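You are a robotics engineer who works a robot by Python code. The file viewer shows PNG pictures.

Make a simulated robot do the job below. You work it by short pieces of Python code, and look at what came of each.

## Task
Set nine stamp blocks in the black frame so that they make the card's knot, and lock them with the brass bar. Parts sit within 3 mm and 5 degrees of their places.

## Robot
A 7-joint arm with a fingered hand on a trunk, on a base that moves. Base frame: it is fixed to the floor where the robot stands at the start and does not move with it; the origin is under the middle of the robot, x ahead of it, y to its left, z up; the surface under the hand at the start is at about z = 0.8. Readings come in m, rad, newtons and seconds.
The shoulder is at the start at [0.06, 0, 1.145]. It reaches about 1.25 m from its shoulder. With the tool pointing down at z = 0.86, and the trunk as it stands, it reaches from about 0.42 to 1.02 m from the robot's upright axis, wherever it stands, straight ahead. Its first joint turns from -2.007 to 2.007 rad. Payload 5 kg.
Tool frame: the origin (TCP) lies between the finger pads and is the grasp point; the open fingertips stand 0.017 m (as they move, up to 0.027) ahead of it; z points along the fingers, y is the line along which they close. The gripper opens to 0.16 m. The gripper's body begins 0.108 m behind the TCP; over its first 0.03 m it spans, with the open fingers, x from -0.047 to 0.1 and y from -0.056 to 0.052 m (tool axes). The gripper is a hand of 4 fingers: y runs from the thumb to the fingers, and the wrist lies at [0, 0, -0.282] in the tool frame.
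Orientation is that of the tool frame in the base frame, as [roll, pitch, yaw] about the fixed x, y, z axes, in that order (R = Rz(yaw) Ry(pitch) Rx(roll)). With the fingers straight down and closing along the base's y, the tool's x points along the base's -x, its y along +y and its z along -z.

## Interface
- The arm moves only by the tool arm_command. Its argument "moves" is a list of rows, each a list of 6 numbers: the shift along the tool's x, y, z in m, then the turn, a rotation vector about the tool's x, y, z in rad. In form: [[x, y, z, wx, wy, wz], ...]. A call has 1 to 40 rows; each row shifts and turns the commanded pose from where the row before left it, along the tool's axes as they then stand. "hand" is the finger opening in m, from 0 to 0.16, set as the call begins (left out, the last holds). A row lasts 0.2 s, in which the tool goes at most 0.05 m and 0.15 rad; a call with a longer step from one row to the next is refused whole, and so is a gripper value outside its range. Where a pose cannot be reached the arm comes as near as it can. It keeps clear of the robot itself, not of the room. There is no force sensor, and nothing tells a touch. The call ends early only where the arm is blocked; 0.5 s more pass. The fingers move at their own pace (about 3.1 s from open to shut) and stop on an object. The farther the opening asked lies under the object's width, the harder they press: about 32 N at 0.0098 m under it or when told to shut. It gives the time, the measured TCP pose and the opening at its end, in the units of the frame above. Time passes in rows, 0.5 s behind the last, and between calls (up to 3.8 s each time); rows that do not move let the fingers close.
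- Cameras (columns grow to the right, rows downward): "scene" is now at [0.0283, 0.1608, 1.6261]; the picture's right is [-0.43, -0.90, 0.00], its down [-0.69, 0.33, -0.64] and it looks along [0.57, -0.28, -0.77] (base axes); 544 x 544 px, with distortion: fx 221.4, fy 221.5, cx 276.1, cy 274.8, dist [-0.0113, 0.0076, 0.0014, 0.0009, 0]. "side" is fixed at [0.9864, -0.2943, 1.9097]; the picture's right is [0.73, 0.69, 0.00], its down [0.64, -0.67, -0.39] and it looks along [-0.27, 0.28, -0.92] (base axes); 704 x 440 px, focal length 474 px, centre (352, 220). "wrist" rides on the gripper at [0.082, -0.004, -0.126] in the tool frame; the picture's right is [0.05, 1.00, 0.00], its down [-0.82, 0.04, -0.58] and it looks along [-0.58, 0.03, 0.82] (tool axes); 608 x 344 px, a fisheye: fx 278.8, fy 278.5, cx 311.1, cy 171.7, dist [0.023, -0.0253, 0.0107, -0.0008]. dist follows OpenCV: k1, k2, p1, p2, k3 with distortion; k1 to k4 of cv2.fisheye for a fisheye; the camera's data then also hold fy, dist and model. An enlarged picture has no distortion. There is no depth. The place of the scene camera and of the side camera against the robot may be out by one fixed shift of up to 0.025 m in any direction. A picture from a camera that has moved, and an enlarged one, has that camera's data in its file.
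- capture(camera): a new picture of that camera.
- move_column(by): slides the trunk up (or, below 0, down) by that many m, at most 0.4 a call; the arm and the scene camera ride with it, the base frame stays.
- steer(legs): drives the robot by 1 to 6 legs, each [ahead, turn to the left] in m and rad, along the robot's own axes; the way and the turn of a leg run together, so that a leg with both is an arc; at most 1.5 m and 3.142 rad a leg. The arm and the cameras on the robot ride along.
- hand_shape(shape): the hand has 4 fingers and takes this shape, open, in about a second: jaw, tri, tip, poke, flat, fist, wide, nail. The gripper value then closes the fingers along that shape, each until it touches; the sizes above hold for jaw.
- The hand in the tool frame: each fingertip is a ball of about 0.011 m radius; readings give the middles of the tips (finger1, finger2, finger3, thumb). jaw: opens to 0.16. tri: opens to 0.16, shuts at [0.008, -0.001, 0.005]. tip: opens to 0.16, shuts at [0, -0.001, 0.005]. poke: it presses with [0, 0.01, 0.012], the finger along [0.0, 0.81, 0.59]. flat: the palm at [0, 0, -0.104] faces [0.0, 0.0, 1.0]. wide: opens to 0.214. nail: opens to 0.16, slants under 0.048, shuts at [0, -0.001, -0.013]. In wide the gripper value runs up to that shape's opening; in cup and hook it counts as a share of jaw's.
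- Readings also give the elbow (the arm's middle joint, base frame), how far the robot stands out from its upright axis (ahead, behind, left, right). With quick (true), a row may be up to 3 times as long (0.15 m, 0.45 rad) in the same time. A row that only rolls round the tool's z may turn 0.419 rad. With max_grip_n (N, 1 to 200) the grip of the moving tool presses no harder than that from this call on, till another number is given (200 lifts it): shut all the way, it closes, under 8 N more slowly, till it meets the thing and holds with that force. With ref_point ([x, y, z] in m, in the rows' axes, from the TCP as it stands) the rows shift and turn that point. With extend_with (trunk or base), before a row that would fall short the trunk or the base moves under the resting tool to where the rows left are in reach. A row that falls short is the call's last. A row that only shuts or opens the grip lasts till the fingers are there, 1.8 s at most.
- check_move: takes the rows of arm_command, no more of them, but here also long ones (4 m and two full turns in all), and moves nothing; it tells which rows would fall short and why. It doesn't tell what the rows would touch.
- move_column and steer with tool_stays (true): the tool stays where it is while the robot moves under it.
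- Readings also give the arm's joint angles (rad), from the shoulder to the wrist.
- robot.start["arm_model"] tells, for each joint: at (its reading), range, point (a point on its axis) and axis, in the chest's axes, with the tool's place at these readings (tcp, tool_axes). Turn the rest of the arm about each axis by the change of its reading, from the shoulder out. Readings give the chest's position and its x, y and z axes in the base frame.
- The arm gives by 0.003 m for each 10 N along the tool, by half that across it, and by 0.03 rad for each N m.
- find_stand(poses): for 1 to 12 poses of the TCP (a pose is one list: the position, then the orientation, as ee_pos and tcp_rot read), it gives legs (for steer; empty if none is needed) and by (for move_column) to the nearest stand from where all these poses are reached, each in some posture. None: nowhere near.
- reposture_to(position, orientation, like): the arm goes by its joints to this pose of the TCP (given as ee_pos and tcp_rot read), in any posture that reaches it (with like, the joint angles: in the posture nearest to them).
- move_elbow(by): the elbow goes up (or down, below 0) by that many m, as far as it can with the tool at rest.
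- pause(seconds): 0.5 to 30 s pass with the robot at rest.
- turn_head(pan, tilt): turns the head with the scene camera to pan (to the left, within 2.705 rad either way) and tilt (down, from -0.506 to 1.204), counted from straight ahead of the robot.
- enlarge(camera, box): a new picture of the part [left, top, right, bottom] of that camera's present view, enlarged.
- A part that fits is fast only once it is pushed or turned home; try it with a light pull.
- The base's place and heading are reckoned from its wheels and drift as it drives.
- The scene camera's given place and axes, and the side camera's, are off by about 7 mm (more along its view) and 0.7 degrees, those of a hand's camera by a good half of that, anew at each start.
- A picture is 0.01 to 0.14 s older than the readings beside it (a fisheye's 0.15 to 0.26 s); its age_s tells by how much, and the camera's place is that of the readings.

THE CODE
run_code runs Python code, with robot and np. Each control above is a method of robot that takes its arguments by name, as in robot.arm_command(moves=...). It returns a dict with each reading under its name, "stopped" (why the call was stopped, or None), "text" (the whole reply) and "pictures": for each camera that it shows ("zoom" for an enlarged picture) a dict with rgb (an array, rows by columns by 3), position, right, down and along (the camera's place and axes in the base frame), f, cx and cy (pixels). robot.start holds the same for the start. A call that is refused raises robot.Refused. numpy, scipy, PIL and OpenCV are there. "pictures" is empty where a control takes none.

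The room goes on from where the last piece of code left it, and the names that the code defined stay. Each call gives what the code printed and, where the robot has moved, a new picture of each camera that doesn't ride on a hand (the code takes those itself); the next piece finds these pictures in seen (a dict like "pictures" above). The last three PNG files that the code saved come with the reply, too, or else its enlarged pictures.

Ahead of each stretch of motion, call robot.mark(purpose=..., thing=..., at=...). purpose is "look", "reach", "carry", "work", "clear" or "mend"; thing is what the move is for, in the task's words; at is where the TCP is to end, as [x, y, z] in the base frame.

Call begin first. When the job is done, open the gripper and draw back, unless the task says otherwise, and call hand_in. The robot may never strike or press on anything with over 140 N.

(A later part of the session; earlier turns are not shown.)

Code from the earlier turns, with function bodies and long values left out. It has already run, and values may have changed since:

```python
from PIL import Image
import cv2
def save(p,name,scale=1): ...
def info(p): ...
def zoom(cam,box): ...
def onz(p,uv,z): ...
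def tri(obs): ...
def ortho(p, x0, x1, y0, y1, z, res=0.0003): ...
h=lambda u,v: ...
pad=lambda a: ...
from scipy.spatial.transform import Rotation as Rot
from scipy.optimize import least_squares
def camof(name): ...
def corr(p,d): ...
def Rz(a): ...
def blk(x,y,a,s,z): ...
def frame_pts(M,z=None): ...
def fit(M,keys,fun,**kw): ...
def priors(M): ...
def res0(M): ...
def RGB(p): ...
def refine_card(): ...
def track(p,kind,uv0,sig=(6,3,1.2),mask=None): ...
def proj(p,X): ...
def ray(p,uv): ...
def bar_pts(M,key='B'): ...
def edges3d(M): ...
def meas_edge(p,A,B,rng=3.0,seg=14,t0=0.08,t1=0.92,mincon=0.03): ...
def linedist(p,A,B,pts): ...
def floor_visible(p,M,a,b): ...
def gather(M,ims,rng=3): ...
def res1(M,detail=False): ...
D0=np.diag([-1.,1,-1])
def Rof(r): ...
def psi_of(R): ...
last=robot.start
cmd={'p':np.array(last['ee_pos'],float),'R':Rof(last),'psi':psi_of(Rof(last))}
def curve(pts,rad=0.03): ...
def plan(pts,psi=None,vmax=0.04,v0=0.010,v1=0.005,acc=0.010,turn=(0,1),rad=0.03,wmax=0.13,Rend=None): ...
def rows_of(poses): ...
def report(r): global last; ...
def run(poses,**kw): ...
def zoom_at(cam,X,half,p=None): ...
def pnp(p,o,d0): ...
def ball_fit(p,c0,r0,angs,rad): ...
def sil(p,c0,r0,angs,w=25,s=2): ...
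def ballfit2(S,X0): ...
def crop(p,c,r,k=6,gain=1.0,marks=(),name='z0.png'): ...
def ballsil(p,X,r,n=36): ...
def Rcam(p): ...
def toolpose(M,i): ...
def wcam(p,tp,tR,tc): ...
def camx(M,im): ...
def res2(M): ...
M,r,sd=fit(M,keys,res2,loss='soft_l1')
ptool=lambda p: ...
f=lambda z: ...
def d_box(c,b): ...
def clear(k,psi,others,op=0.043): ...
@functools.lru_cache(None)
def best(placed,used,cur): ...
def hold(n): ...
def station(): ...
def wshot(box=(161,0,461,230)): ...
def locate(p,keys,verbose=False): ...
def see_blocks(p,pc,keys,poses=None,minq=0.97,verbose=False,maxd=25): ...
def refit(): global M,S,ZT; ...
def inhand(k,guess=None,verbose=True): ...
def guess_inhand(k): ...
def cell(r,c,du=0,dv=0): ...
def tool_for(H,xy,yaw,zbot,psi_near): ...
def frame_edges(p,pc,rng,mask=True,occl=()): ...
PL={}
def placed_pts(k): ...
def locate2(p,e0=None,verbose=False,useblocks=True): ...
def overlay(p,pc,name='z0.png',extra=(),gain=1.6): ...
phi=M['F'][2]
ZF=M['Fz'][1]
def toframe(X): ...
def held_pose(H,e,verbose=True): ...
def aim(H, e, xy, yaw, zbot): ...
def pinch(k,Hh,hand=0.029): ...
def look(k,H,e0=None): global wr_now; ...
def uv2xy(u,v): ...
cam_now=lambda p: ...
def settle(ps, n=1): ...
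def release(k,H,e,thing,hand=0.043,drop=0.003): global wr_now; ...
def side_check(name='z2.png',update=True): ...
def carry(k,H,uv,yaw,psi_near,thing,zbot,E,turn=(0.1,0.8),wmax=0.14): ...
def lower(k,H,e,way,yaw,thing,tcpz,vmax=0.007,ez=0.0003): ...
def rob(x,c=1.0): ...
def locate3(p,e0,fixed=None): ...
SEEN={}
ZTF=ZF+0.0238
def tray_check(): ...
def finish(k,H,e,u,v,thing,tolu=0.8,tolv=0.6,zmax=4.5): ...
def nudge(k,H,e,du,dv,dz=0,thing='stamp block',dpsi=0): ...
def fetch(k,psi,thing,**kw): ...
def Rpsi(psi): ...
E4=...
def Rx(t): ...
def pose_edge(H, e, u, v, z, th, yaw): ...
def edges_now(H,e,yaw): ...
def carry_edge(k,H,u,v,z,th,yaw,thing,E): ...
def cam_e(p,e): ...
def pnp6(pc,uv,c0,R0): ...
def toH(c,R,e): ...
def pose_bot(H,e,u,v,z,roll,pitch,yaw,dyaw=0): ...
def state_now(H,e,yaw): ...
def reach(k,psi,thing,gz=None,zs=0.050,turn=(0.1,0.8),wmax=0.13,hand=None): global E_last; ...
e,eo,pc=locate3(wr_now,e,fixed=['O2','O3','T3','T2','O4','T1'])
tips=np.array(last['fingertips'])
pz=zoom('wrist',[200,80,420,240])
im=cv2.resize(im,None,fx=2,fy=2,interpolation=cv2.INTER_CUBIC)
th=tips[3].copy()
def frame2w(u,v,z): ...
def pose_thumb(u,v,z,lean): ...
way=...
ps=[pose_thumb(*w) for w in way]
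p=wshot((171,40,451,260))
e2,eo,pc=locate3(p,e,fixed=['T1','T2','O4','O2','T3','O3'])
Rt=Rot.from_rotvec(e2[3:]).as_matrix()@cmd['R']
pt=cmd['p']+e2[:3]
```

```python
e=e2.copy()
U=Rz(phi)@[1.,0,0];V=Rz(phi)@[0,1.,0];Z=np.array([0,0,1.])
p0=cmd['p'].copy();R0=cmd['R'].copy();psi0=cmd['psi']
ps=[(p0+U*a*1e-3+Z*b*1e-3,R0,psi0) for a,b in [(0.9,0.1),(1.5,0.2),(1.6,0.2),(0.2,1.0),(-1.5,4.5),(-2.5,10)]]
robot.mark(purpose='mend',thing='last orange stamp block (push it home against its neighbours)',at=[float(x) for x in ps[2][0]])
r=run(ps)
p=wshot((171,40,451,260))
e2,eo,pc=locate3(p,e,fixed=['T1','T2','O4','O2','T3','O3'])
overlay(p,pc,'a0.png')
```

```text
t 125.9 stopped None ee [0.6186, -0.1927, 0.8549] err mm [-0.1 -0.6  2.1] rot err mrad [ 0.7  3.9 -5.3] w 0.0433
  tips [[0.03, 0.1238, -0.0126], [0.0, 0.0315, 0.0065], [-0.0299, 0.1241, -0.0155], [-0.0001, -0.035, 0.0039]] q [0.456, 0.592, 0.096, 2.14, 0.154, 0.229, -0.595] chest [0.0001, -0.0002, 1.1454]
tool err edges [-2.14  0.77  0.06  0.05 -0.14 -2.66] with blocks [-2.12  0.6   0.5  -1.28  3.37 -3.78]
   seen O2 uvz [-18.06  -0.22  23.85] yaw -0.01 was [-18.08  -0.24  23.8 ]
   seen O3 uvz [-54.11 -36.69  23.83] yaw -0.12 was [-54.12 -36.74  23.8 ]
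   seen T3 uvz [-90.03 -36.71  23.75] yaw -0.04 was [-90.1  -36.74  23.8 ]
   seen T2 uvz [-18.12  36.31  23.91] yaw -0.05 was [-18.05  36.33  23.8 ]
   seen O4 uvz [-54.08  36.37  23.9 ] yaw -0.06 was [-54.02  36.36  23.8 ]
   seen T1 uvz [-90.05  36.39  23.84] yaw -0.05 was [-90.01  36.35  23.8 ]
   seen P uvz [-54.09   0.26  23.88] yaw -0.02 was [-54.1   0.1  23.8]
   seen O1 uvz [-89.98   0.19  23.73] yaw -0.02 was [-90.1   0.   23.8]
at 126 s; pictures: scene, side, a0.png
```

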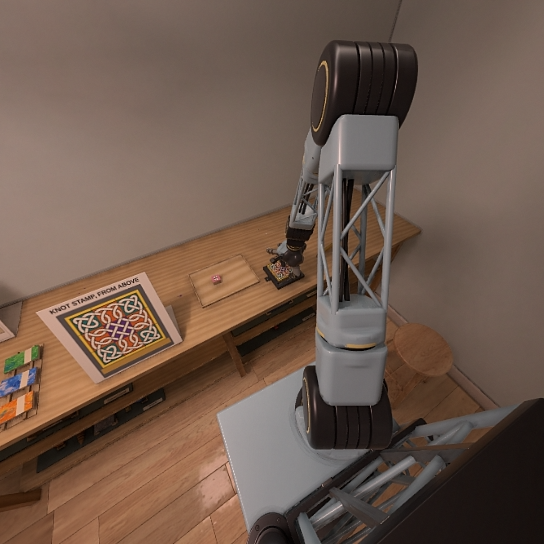

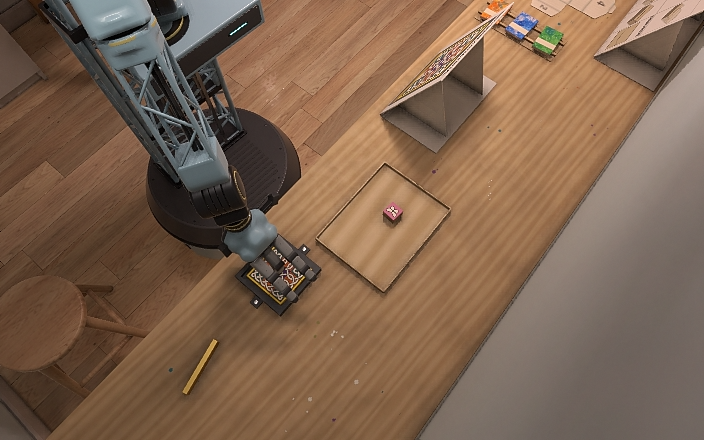

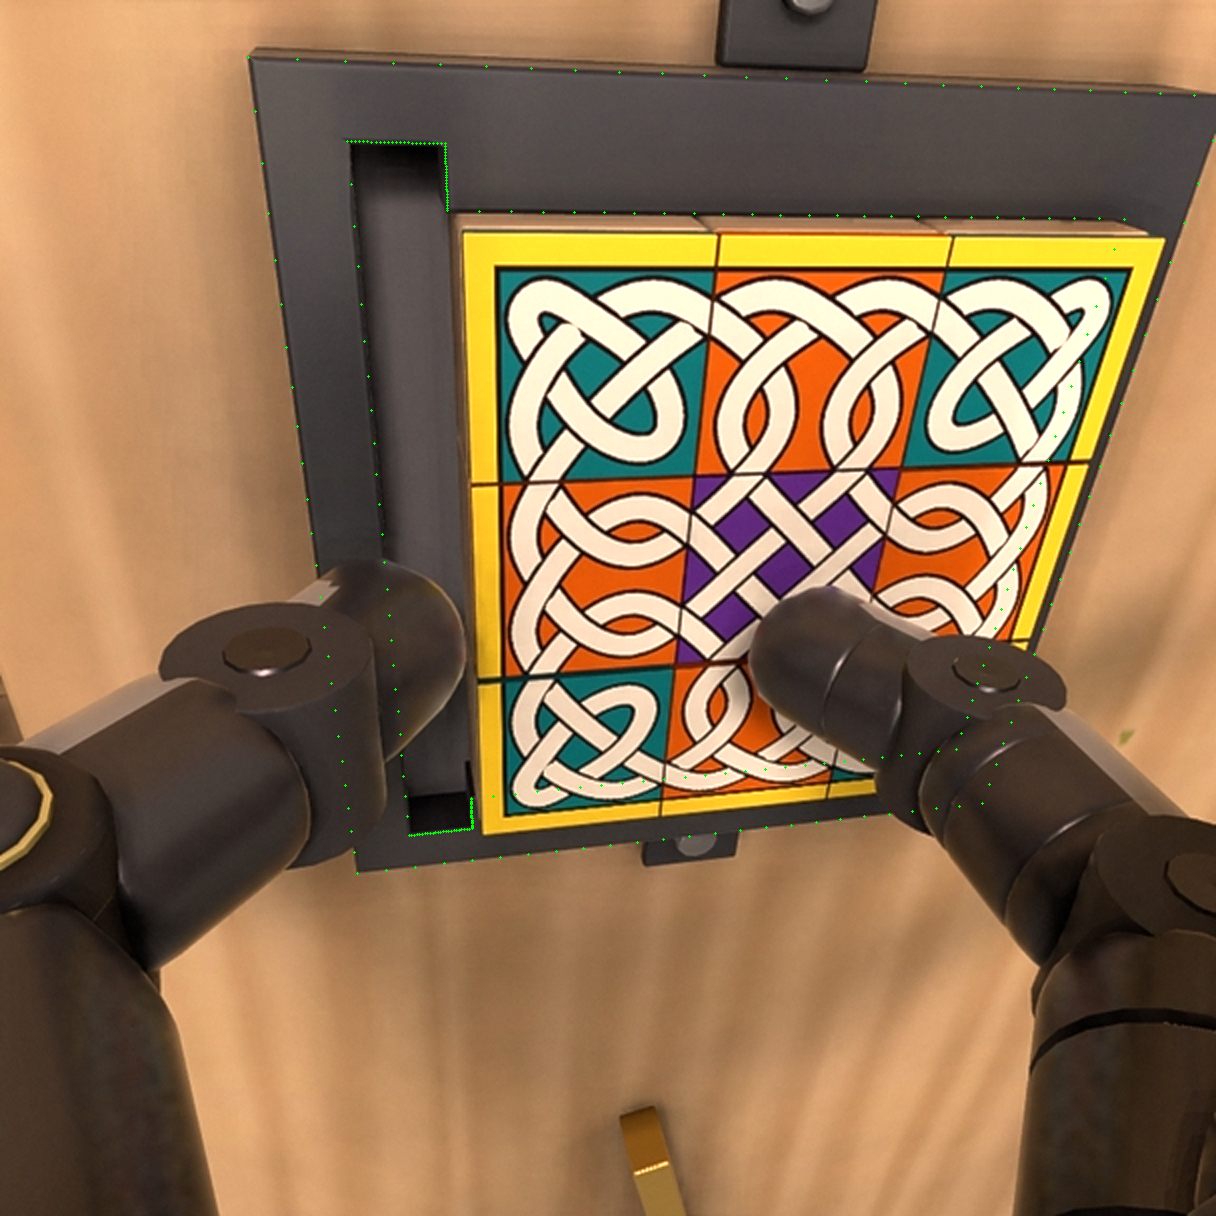

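```python
e=e2.copy()
for k in ('O1','P'): PL[k]=SEEN[k].copy();PL[k][3]=ZTF
pz=zoom('wrist',[290,230,350,300])
pc=cam_e(pz,e)
im=np.clip(RGB(pz).astype(float)*1.5,0,255).astype(np.uint8)
im=cv2.resize(im,None,fx=2,fy=2,interpolation=cv2.INTER_CUBIC)
B=bar_pts(M)
for X in list(B)+[np.r_[b[:2],0.801] for b in B]:
    q=proj(pc,X[None])[0];cv2.circle(im,(int(q[0]*2+.5),int(q[1]*2+.5)),3,(0,255,0),-1)
Image.fromarray(im).save('a0.png');print(im.shape)
pbar1=(pz,pc)
p=zoom_at('side',np.array([[0.6818,-0.4506,0.81]]),60);save(p,'a1.png',2)
```

```text
(1216, 1216, 3)
at 126 s; pictures: a0.png, a1.png
```

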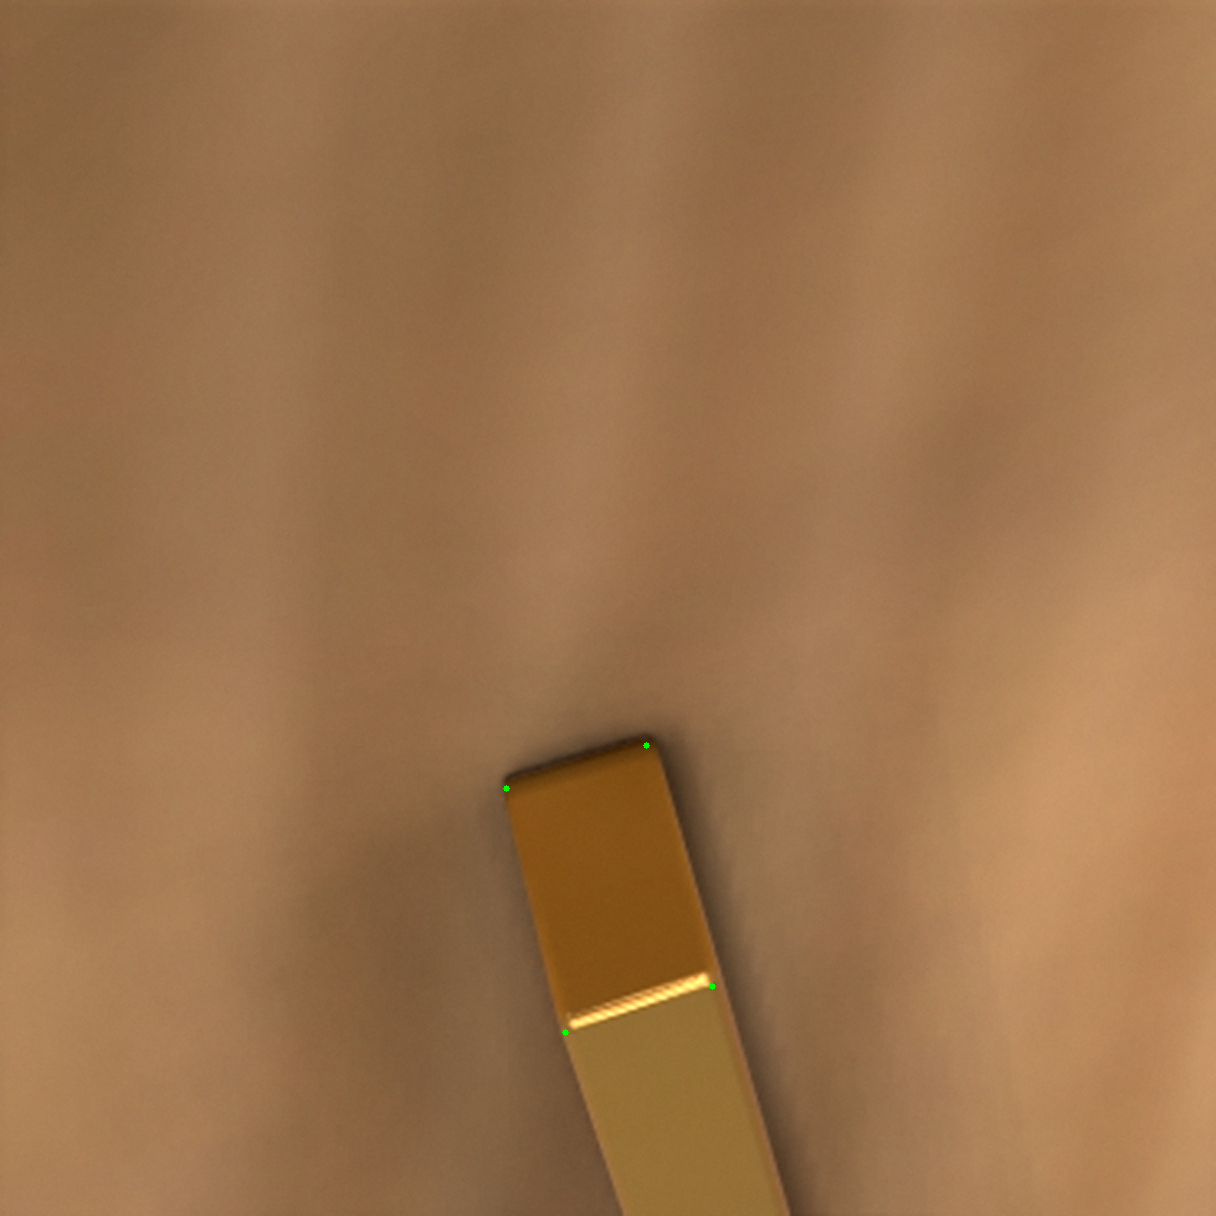

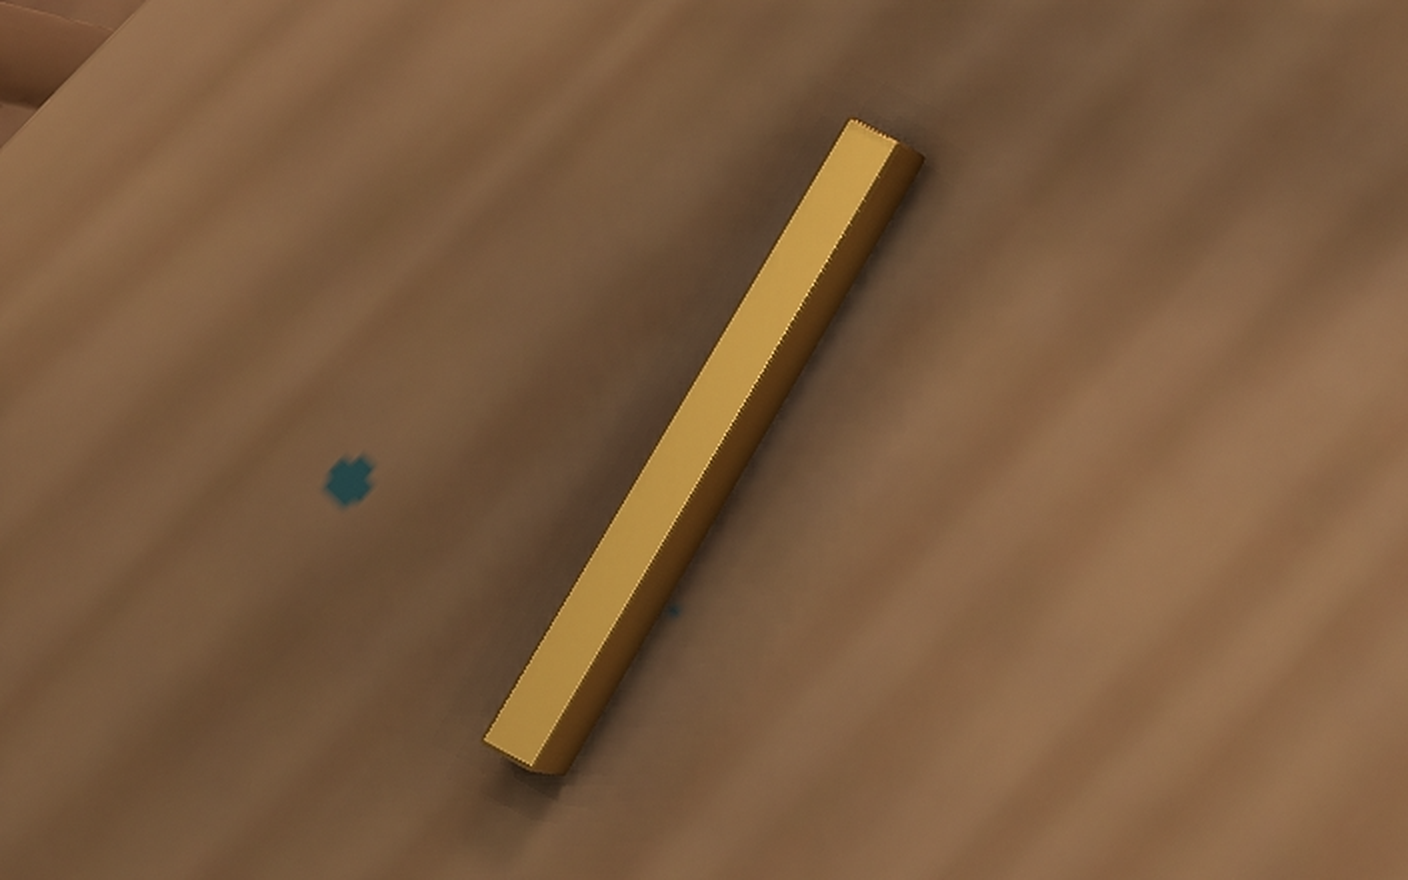

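```python
TILT=np.eye(3)
bx,by,byaw=M['B'][:3]
zg=0.8224
hov=np.array([bx,by,zg+0.028])-E4[:3]
ps=settle(plan([np.array([0.624,-0.215,0.884]),np.array([bx-0.008,by+0.035,0.884]),hov],psi=byaw,vmax=0.04,v0=0.012,v1=0.006,turn=(0.03,0.92),rad=0.04,wmax=0.14),2)
print(len(ps))
for i,(q,R,_) in enumerate(ps):
    w=min(0.138,0.043+0.0105*(i+1))
    t=q+R@[0,-w/2-0.013,0.004];f=q+R@[0,w/2+0.011,0.006]
    print(i,np.round(q,3),'thumb',np.round(toframe(t)[0]*1e3),'f2',np.round(toframe(f)[0]*1e3))
ck=robot.check_move(moves=rows_of(ps));print(ck['text'])
```

```text
18
0 [ 0.621 -0.202  0.866] thumb [-126.  -13.   48.] f2 [-49. -11.  62.]
1 [ 0.626 -0.222  0.879] thumb [-127.  -38.   61.] f2 [-41. -25.  75.]
2 [ 0.631 -0.242  0.883] thumb [-128.  -66.   65.] f2 [-34. -38.  80.]
3 [ 0.635 -0.26   0.884] thumb [-127.  -92.   66.] f2 [-29. -48.  81.]
4 [ 0.639 -0.276  0.884] thumb [-126. -118.   66.] f2 [-25. -56.  81.]
5 [ 0.643 -0.291  0.884] thumb [-122. -144.   66.] f2 [-23. -61.  81.]
6 [ 0.647 -0.307  0.884] thumb [-117. -170.   66.] f2 [-23. -67.  80.]
7 [ 0.65  -0.321  0.884] thumb [-110. -195.   67.] f2 [-25. -72.  80.]
8 [ 0.654 -0.337  0.884] thumb [-101. -221.   68.] f2 [-29. -77.  79.]
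9 [ 0.658 -0.352  0.884] thumb [ -89. -241.   69.] f2 [-36. -88.  78.]
10 [ 0.662 -0.368  0.884] thumb [ -75. -261.   70.] f2 [ -44. -102.   76.]
11 [ 0.666 -0.386  0.884] thumb [ -61. -280.   71.] f2 [ -51. -119.   75.]
12 [ 0.671 -0.406  0.88 ] thumb [ -46. -300.   69.] f2 [ -59. -139.   70.]
13 [ 0.677 -0.428  0.869] thumb [ -32. -322.   59.] f2 [ -65. -163.   58.]
14 [ 0.681 -0.444  0.857] thumb [ -27. -337.   47.] f2 [ -65. -180.   45.]
15 [ 0.683 -0.451  0.85 ] thumb [ -25. -344.   40.] f2 [ -63. -187.   38.]
16 [ 0.683 -0.451  0.85 ] thumb [ -25. -345.   40.] f2 [ -63. -187.   38.]
17 [ 0.683 -0.451  0.85 ] thumb [ -25. -345.   40.] f2 [ -63. -187.   38.]
every row is in reach
fingertips at the last pose, as now bent (base frame): [[0.616, -0.343, 0.865], [0.673, -0.421, 0.846], [0.673, -0.324, 0.867], [0.693, -0.485, 0.848]]
at 126 s; pictures: scene, side
```

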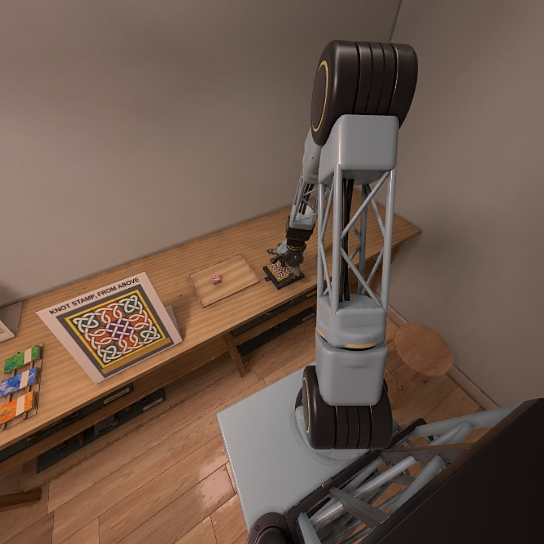

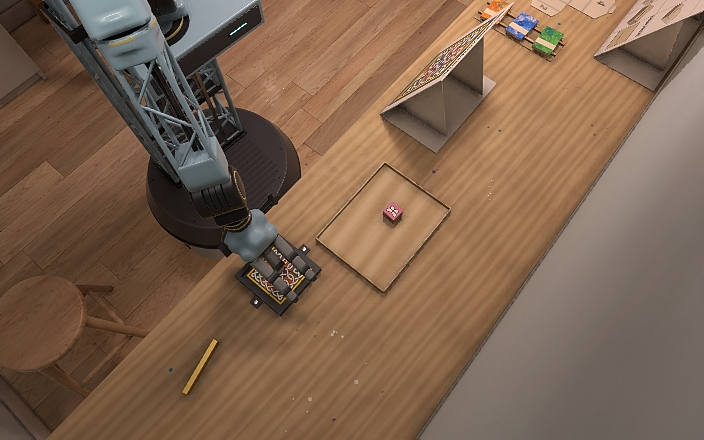

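```python
robot.mark(purpose='reach',thing='brass bar',at=[float(bx),float(by),zg])
r=run(ps,hand=0.138,max_grip_n=15)
pz=zoom('wrist',[161,20,461,260]);pbar2=pz
pc=cam_e(pz,np.r_[E4[:3],0,0,0])
B=bar_pts(M)
overlay(pz,pc,'a0.png',extra=[(B[i],B[(i+1)%4]) for i in range(4)],gain=1.3)
side_check()
```

```text
t 129.7 stopped None ee [0.6821, -0.4521, 0.8518] err mm [-1.1 -0.7  2.2] rot err mrad [ 3.1 -1.1 -4.1] w 0.1363
  tips [[0.03, 0.1238, -0.0126], [-0.0001, 0.0795, 0.006], [-0.0299, 0.1241, -0.0155], [-0.0006, -0.0816, 0.0044]] q [0.901, 0.929, 0.428, 1.475, -0.461, 0.838, -2.194] chest [-0.0, -0.0001, 1.1446]
   side O2 uv [-18.08  -0.19] yaw -0.01 was [-18.08  -0.24  23.8 ]
   side T4 uv [-18.14 -36.65] yaw 0.01 was [-18.14 -36.65  23.8 ]
   side O3 uv [-54.12 -36.74] yaw -0.02 was [-54.12 -36.74  23.8 ]
   side T3 uv [-90.1  -36.74] yaw -0.03 was [-90.1  -36.74  23.8 ]
   side T2 uv [-18.05  36.33] yaw -0.03 was [-18.05  36.33  23.8 ]
   side O4 uv [-54.02  36.35] yaw -0.06 was [-54.02  36.36  23.8 ]
   side T1 uv [-90.03  36.35] yaw -0.03 was [-90.01  36.35  23.8 ]
   side P uv [-54.05   0.23] yaw -0.0 was [-54.09   0.26  23.8 ]
   side O1 uv [-90.03   0.19] yaw 0.01 was [-89.98   0.19  23.8 ]
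at 130 s; pictures: scene, side, a0.png, z2.png
```

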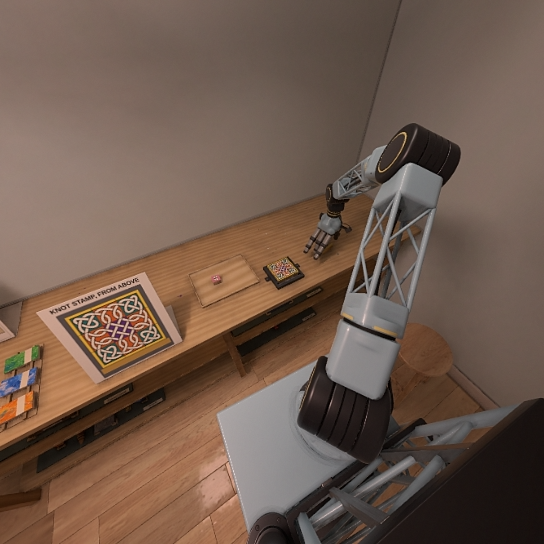

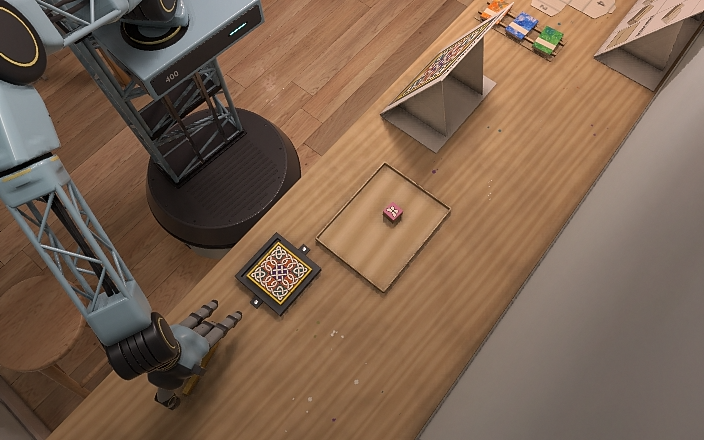

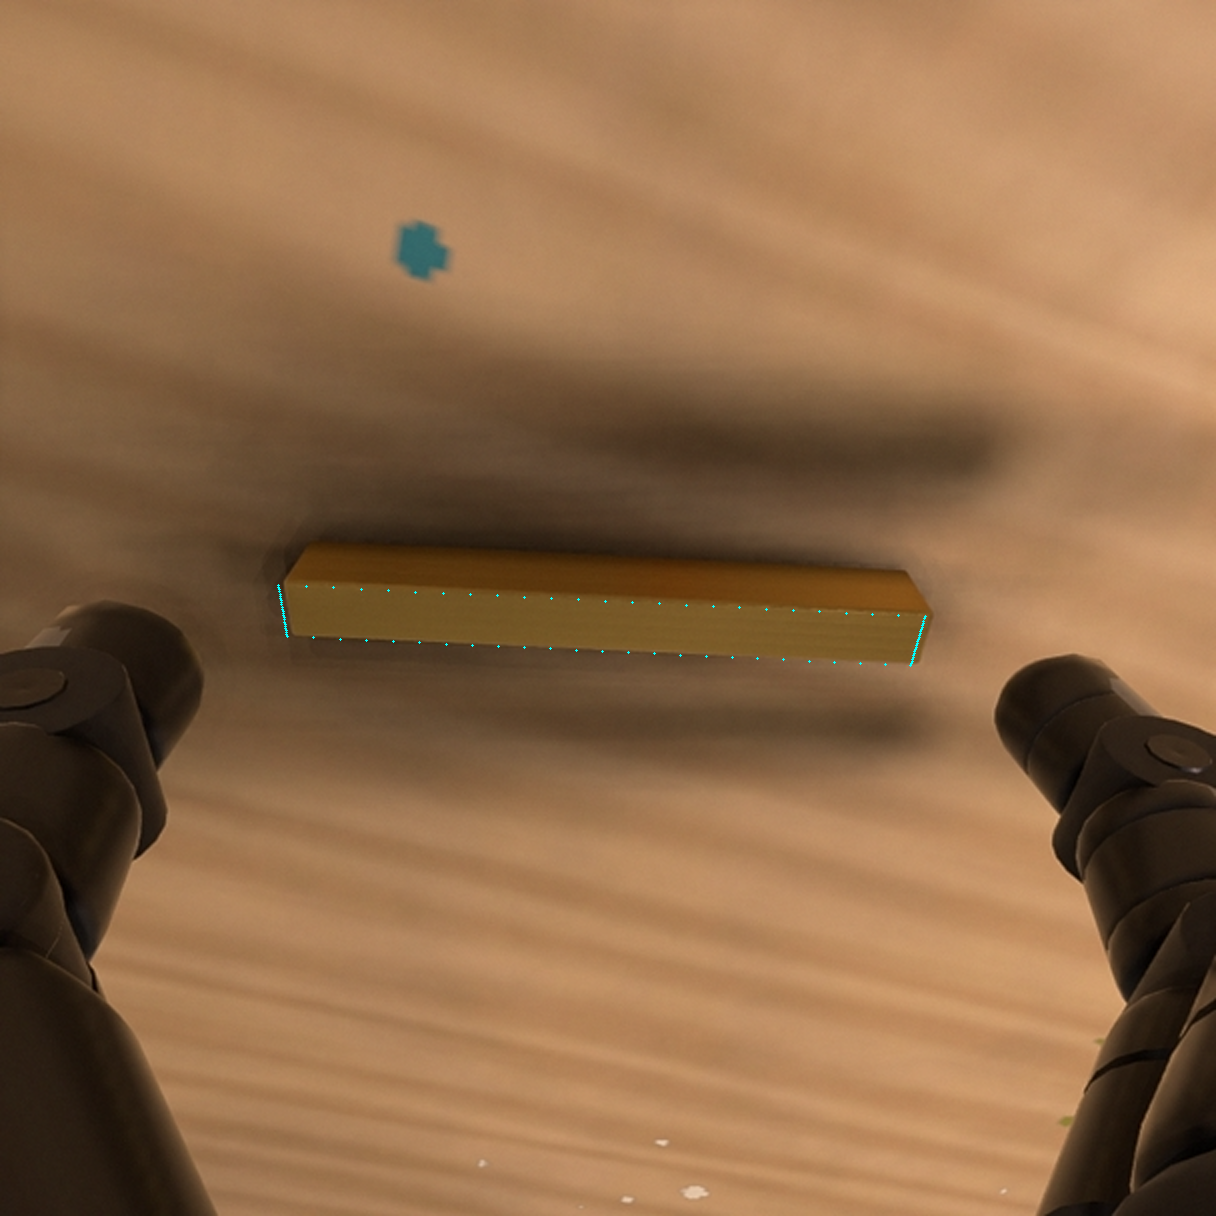

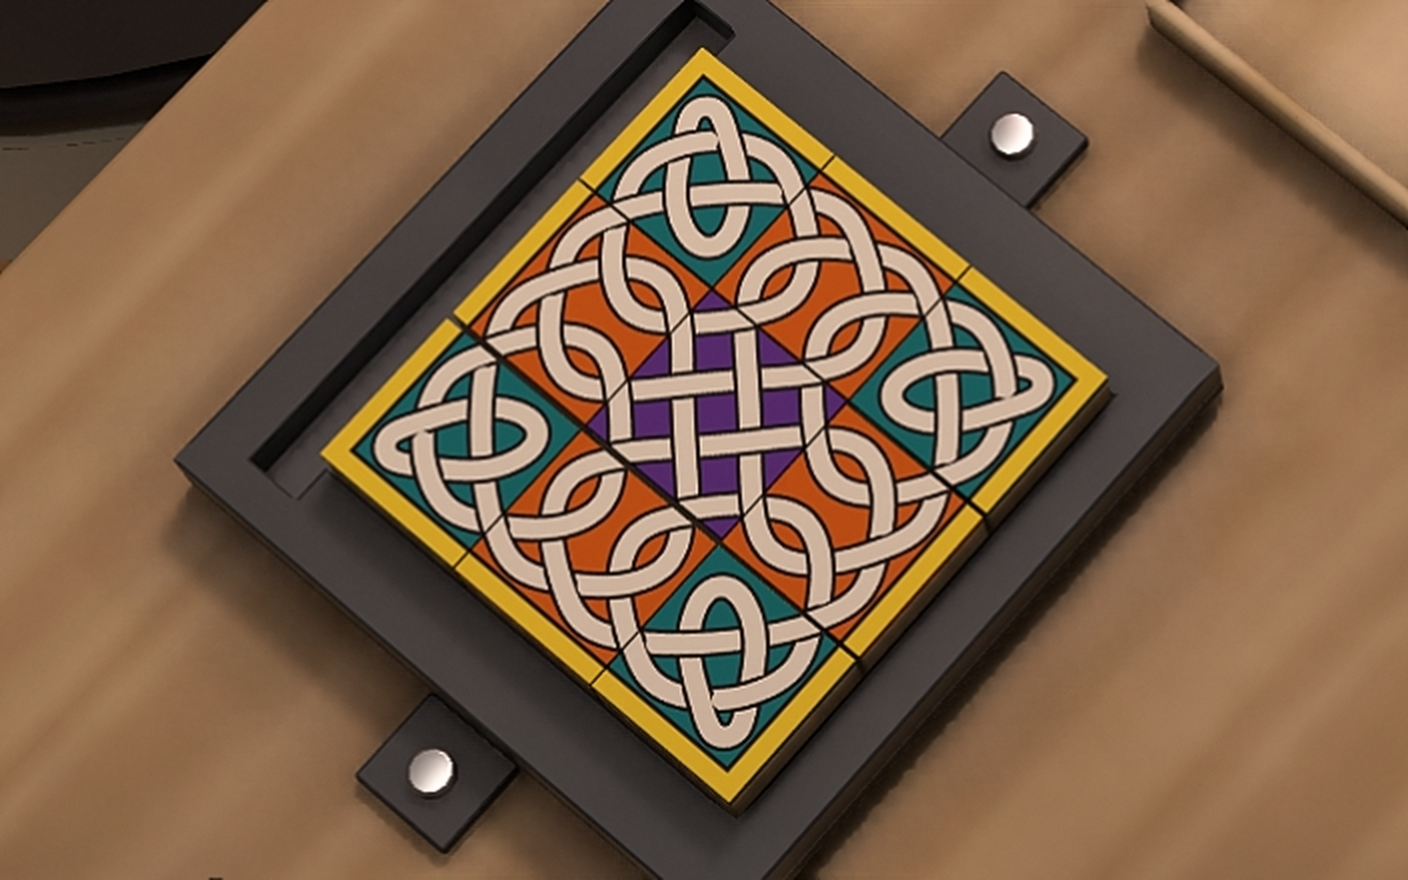

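```python
pc_card=zoom('scene',[45,270,185,390]);save(pc_card,'a0.png',2)
pf=zoom_at('side',np.r_[uv2xy(-54,0),ZTF][None],48)
cam=corr(pf,M['side'])
N=900
uu,vv=np.meshgrid(np.linspace(8,-116,N),np.linspace(62,-62,N),indexing='ij')
X=np.stack([uu.ravel()*1e-3,vv.ravel()*1e-3,np.zeros(N*N)],1)@Rz(phi).T+np.r_[M['F'][:2],ZTF]
q=proj(cam,X).astype(np.float32).reshape(N,N,2)
top=cv2.remap(RGB(pf),q[...,0],q[...,1],cv2.INTER_CUBIC);Image.fromarray(np.clip(top,0,255).astype(np.uint8)).save('a1.png')
print(np.asarray(pc_card['rgb']).shape)
```

```text
(544, 544, 3)
at 130 s; pictures: a0.png, a1.png
```

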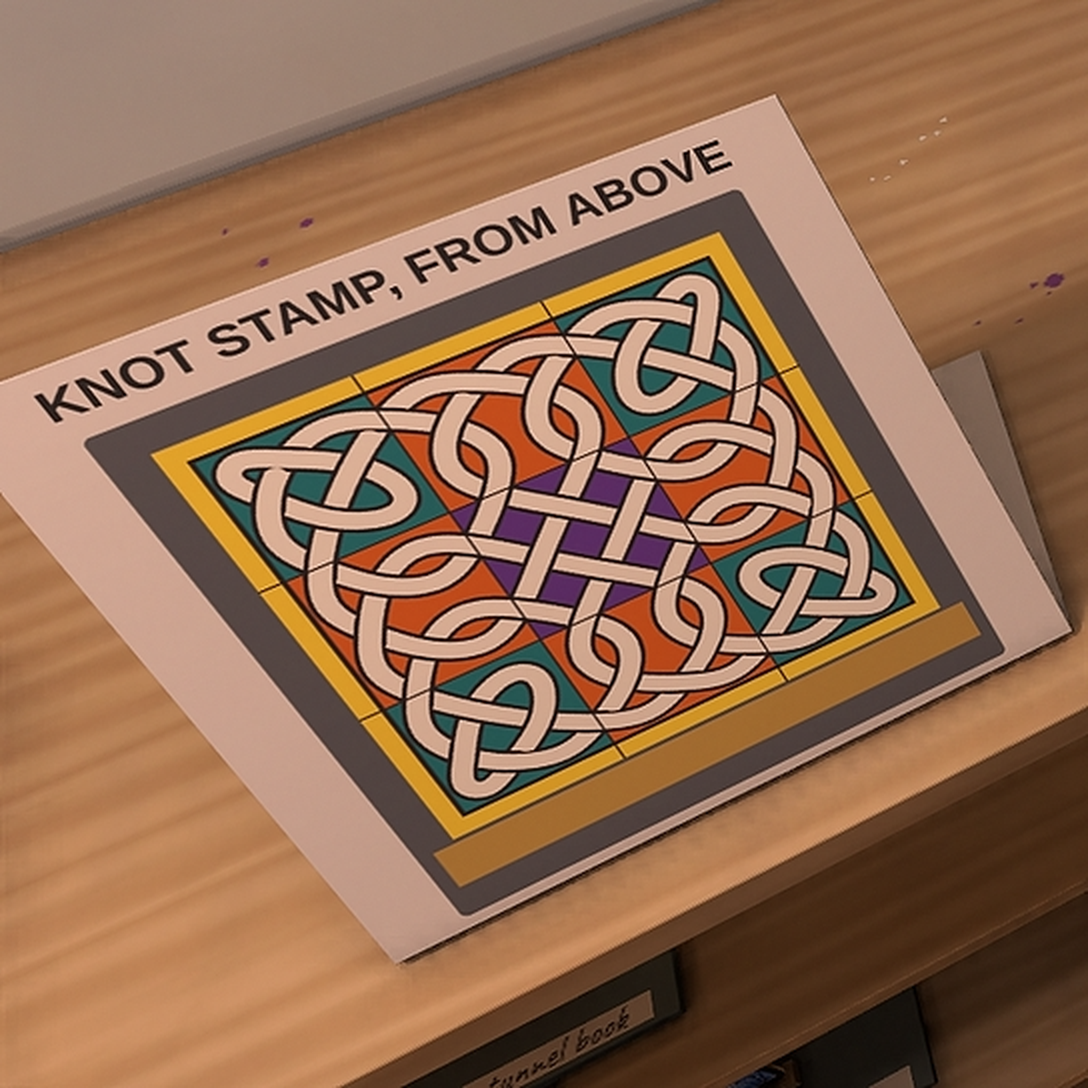

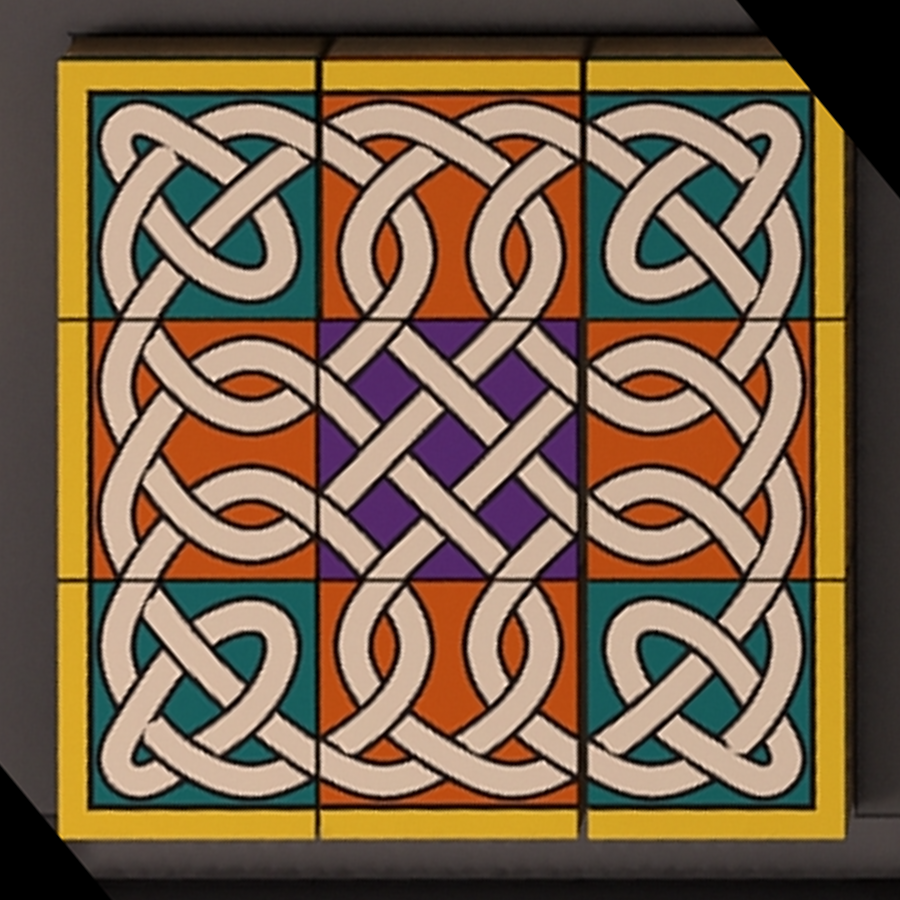

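```python
src=np.float32([[150,450],[720,232],[941,609],[453,839]])/2
dst=np.float32([[58,58],[846,58],[846,840],[58,840]])
Hc=cv2.getPerspectiveTransform(src,dst)
card=cv2.warpPerspective(RGB(pc_card),Hc,(900,900),flags=cv2.INTER_CUBIC)
Image.fromarray(np.clip(np.hstack([card,top]),0,255).astype(np.uint8)).resize((1500,750)).save('a0.png')
pz=zoom('wrist',[221,100,401,200]);pbar3=pz
im=np.clip(RGB(pz).astype(float)*1.5,0,255).astype(np.uint8)
Image.fromarray(cv2.resize(im,None,fx=2,fy=2,interpolation=cv2.INTER_CUBIC)).save('a1.png')
```

```text
at 130 s; pictures: a0.png, a1.png
```

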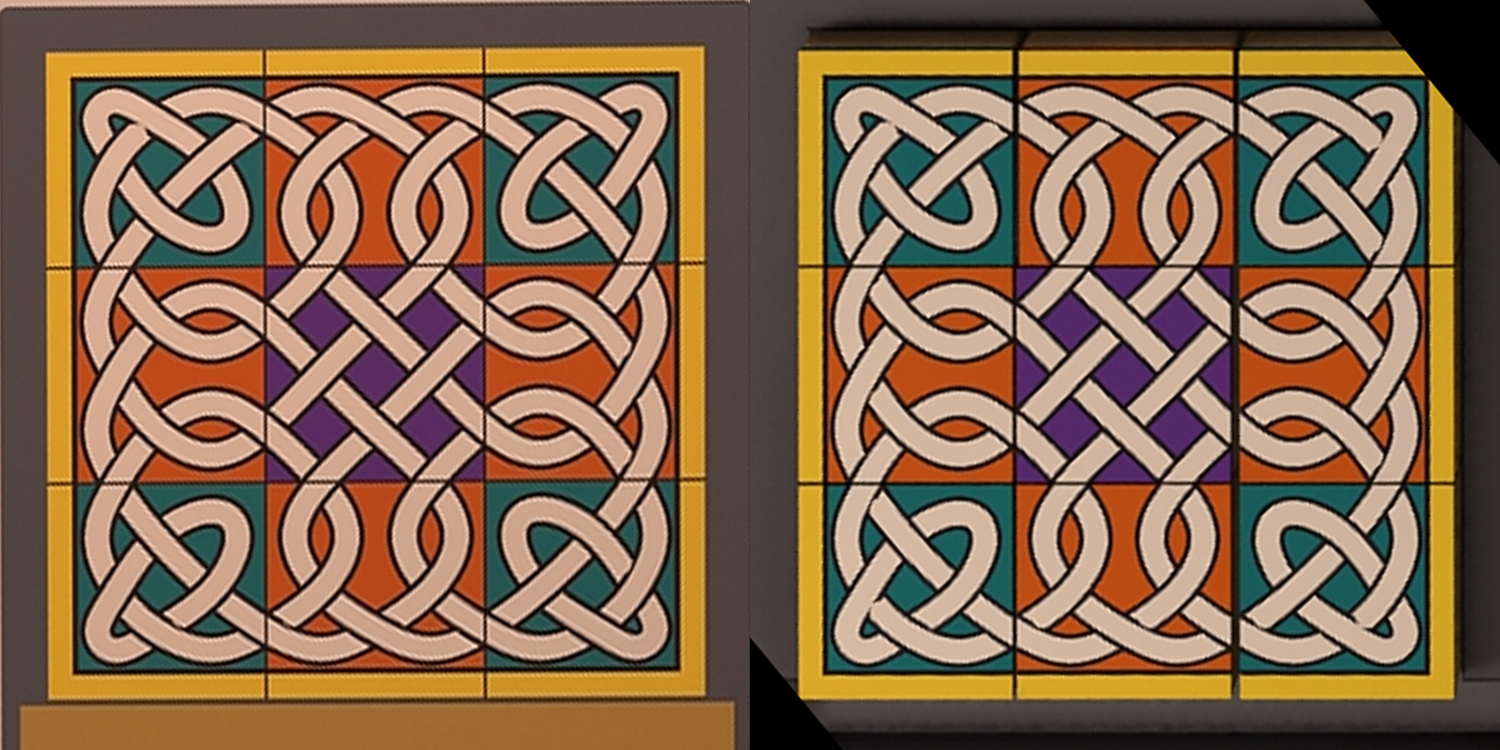

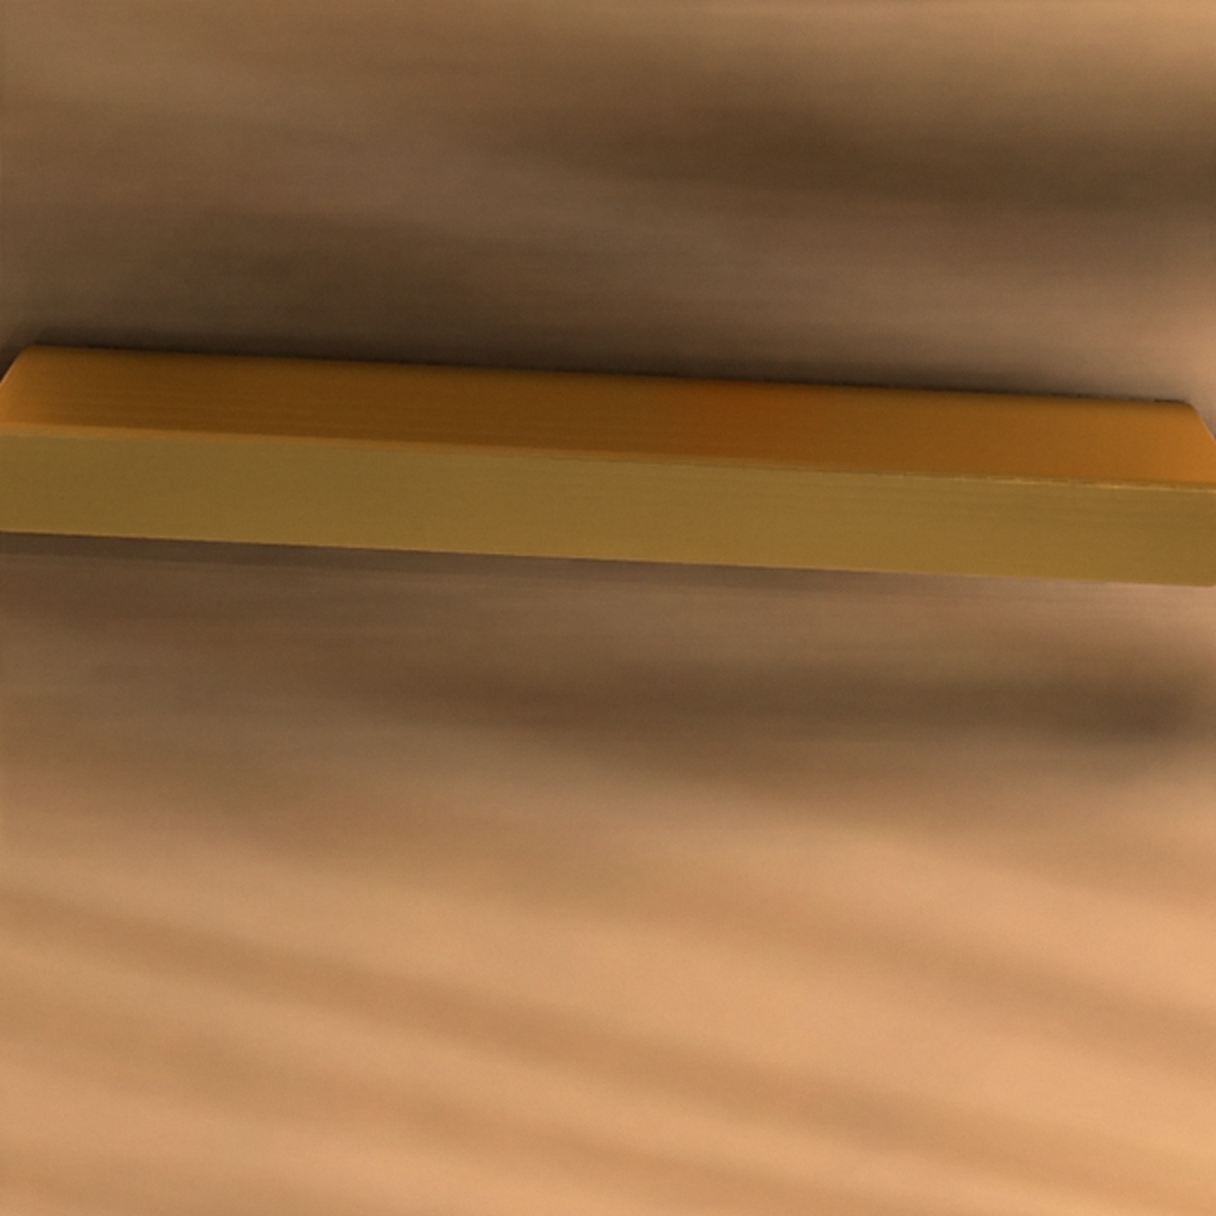

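```python
def bar_box(x,dims):
    # x: centre of the top face (3), yaw, roll about the long axis, tilt about the cross axis
    L,w,h=dims
    R=Rz(x[3])@Rot.from_rotvec([x[5],x[4],0]).as_matrix()
    c={}
    for nu,su in (('r',-1),('f',1)):
        for nv,sv in (('L',1),('R',-1)):
            for nz,sz in (('t',0),('b',-1)):
                c[nu+nv+nz]=x[:3]+R@[su*w/2,sv*L/2,sz*h]
    return c
BE={'top_r':('rLt','rRt'),'top_f':('fLt','fRt'),'bot_r':('rLb','rRb'),'endL':('rLt','fLt'),'endR':('rRt','fRt'),'vL':('rLt','rLb'),'vR':('rRt','rRb')}
def fit_bar(p,pc,x0,dims,free=(0,1,2,3),fd=(),edges=BE,rngs=(8,3,2),pri=None,t=(0.1,0.9)):
    x=np.array(x0,float);dims=np.array(dims,float);free=list(free);fd=list(fd)
    for rng in rngs:
        c=bar_box(x,dims);obs={}
        for k,(a,b) in edges.items():
            long=k in('top_r','top_f','bot_r')
            pts=meas_edge(pc,c[a],c[b],rng=rng,seg=14 if long else 5,t0=t[0] if long else 0.2,t1=t[1] if long else 0.8,mincon=0.02)
            if len(pts): obs[k]=np.array(pts)
        def un(y):
            xx=x.copy();xx[free]=y[:len(free)];dd=dims.copy();dd[fd]=y[len(free):];return xx,dd
        def f(y):
            xx,dd=un(y);c=bar_box(xx,dd)
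            return np.concatenate([rob(linedist(pc,c[edges[k][0]],c[edges[k][1]],v)/0.5,2)/np.sqrt(max(1,len(v)/4)) for k,v in obs.items()]+([pri(xx,dd)] if pri else []))
        x,dims=un(least_squares(f,np.r_[x[free],dims[fd]],x_scale=0.001).x)
    c=bar_box(x,dims)
    res={k:(len(v),round(float(np.median(linedist(pc,c[edges[k][0]],c[edges[k][1]],v))),2)) for k,v in obs.items()}
    return x,dims,res,obs
pz=zoom('wrist',[206,60,416,240]);pbar4=pz
eb=np.r_[E4[:3],0,0,0];pc=cam_e(pz,eb)
x0=np.r_[bx-0.0003,by+0.0012,0.8204,byaw,0,0]
x,d,res,obs=fit_bar(pz,pc,x0,[0.1235,0.0112,0.0195],free=(0,1,3),fd=(0,1,2));print(np.round(x,4),np.round(d*1e3,2),res)
x1,d1,res,obs=fit_bar(pz,pc,x,[0.1235,d[1],d[2]],free=(0,1,2,3),fd=(1,2));print(np.round(x1,4),np.round(d1*1e3,2),res)
c=bar_box(x1,d1)
overlay(pz,pc,'a0.png',extra=[(c[a],c[b]) for a,b in BE.values()],gain=1.4)
print('in tool', np.round(cmd['R'].T@(x1[:3]-cmd['p']-eb[:3])*1e3,2), np.degrees(x1[3]-cmd['psi']))
```

```text
[ 0.681  -0.4496  0.8204  0.3138  0.      0.    ] [124.03  11.12  19.88] {'top_r': (12, -0.66), 'top_f': (28, -0.12), 'bot_r': (25, -0.02), 'endL': (5, 0.09), 'endR': (5, -0.19), 'vL': (4, 0.24), 'vR': (4, -0.21)}
[ 0.6806 -0.4497  0.8211  0.3138  0.      0.    ] [123.5   11.08  19.8 ] {'top_r': (12, -0.66), 'top_f': (28, -0.12), 'bot_r': (25, -0.02), 'endL': (5, 0.09), 'endR': (5, -0.19), 'vL': (4, 0.24), 'vR': (4, -0.21)}
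in tool [ 0.84  1.15 29.33] 0.007487842862637937
at 130 s; pictures: a0.png
```

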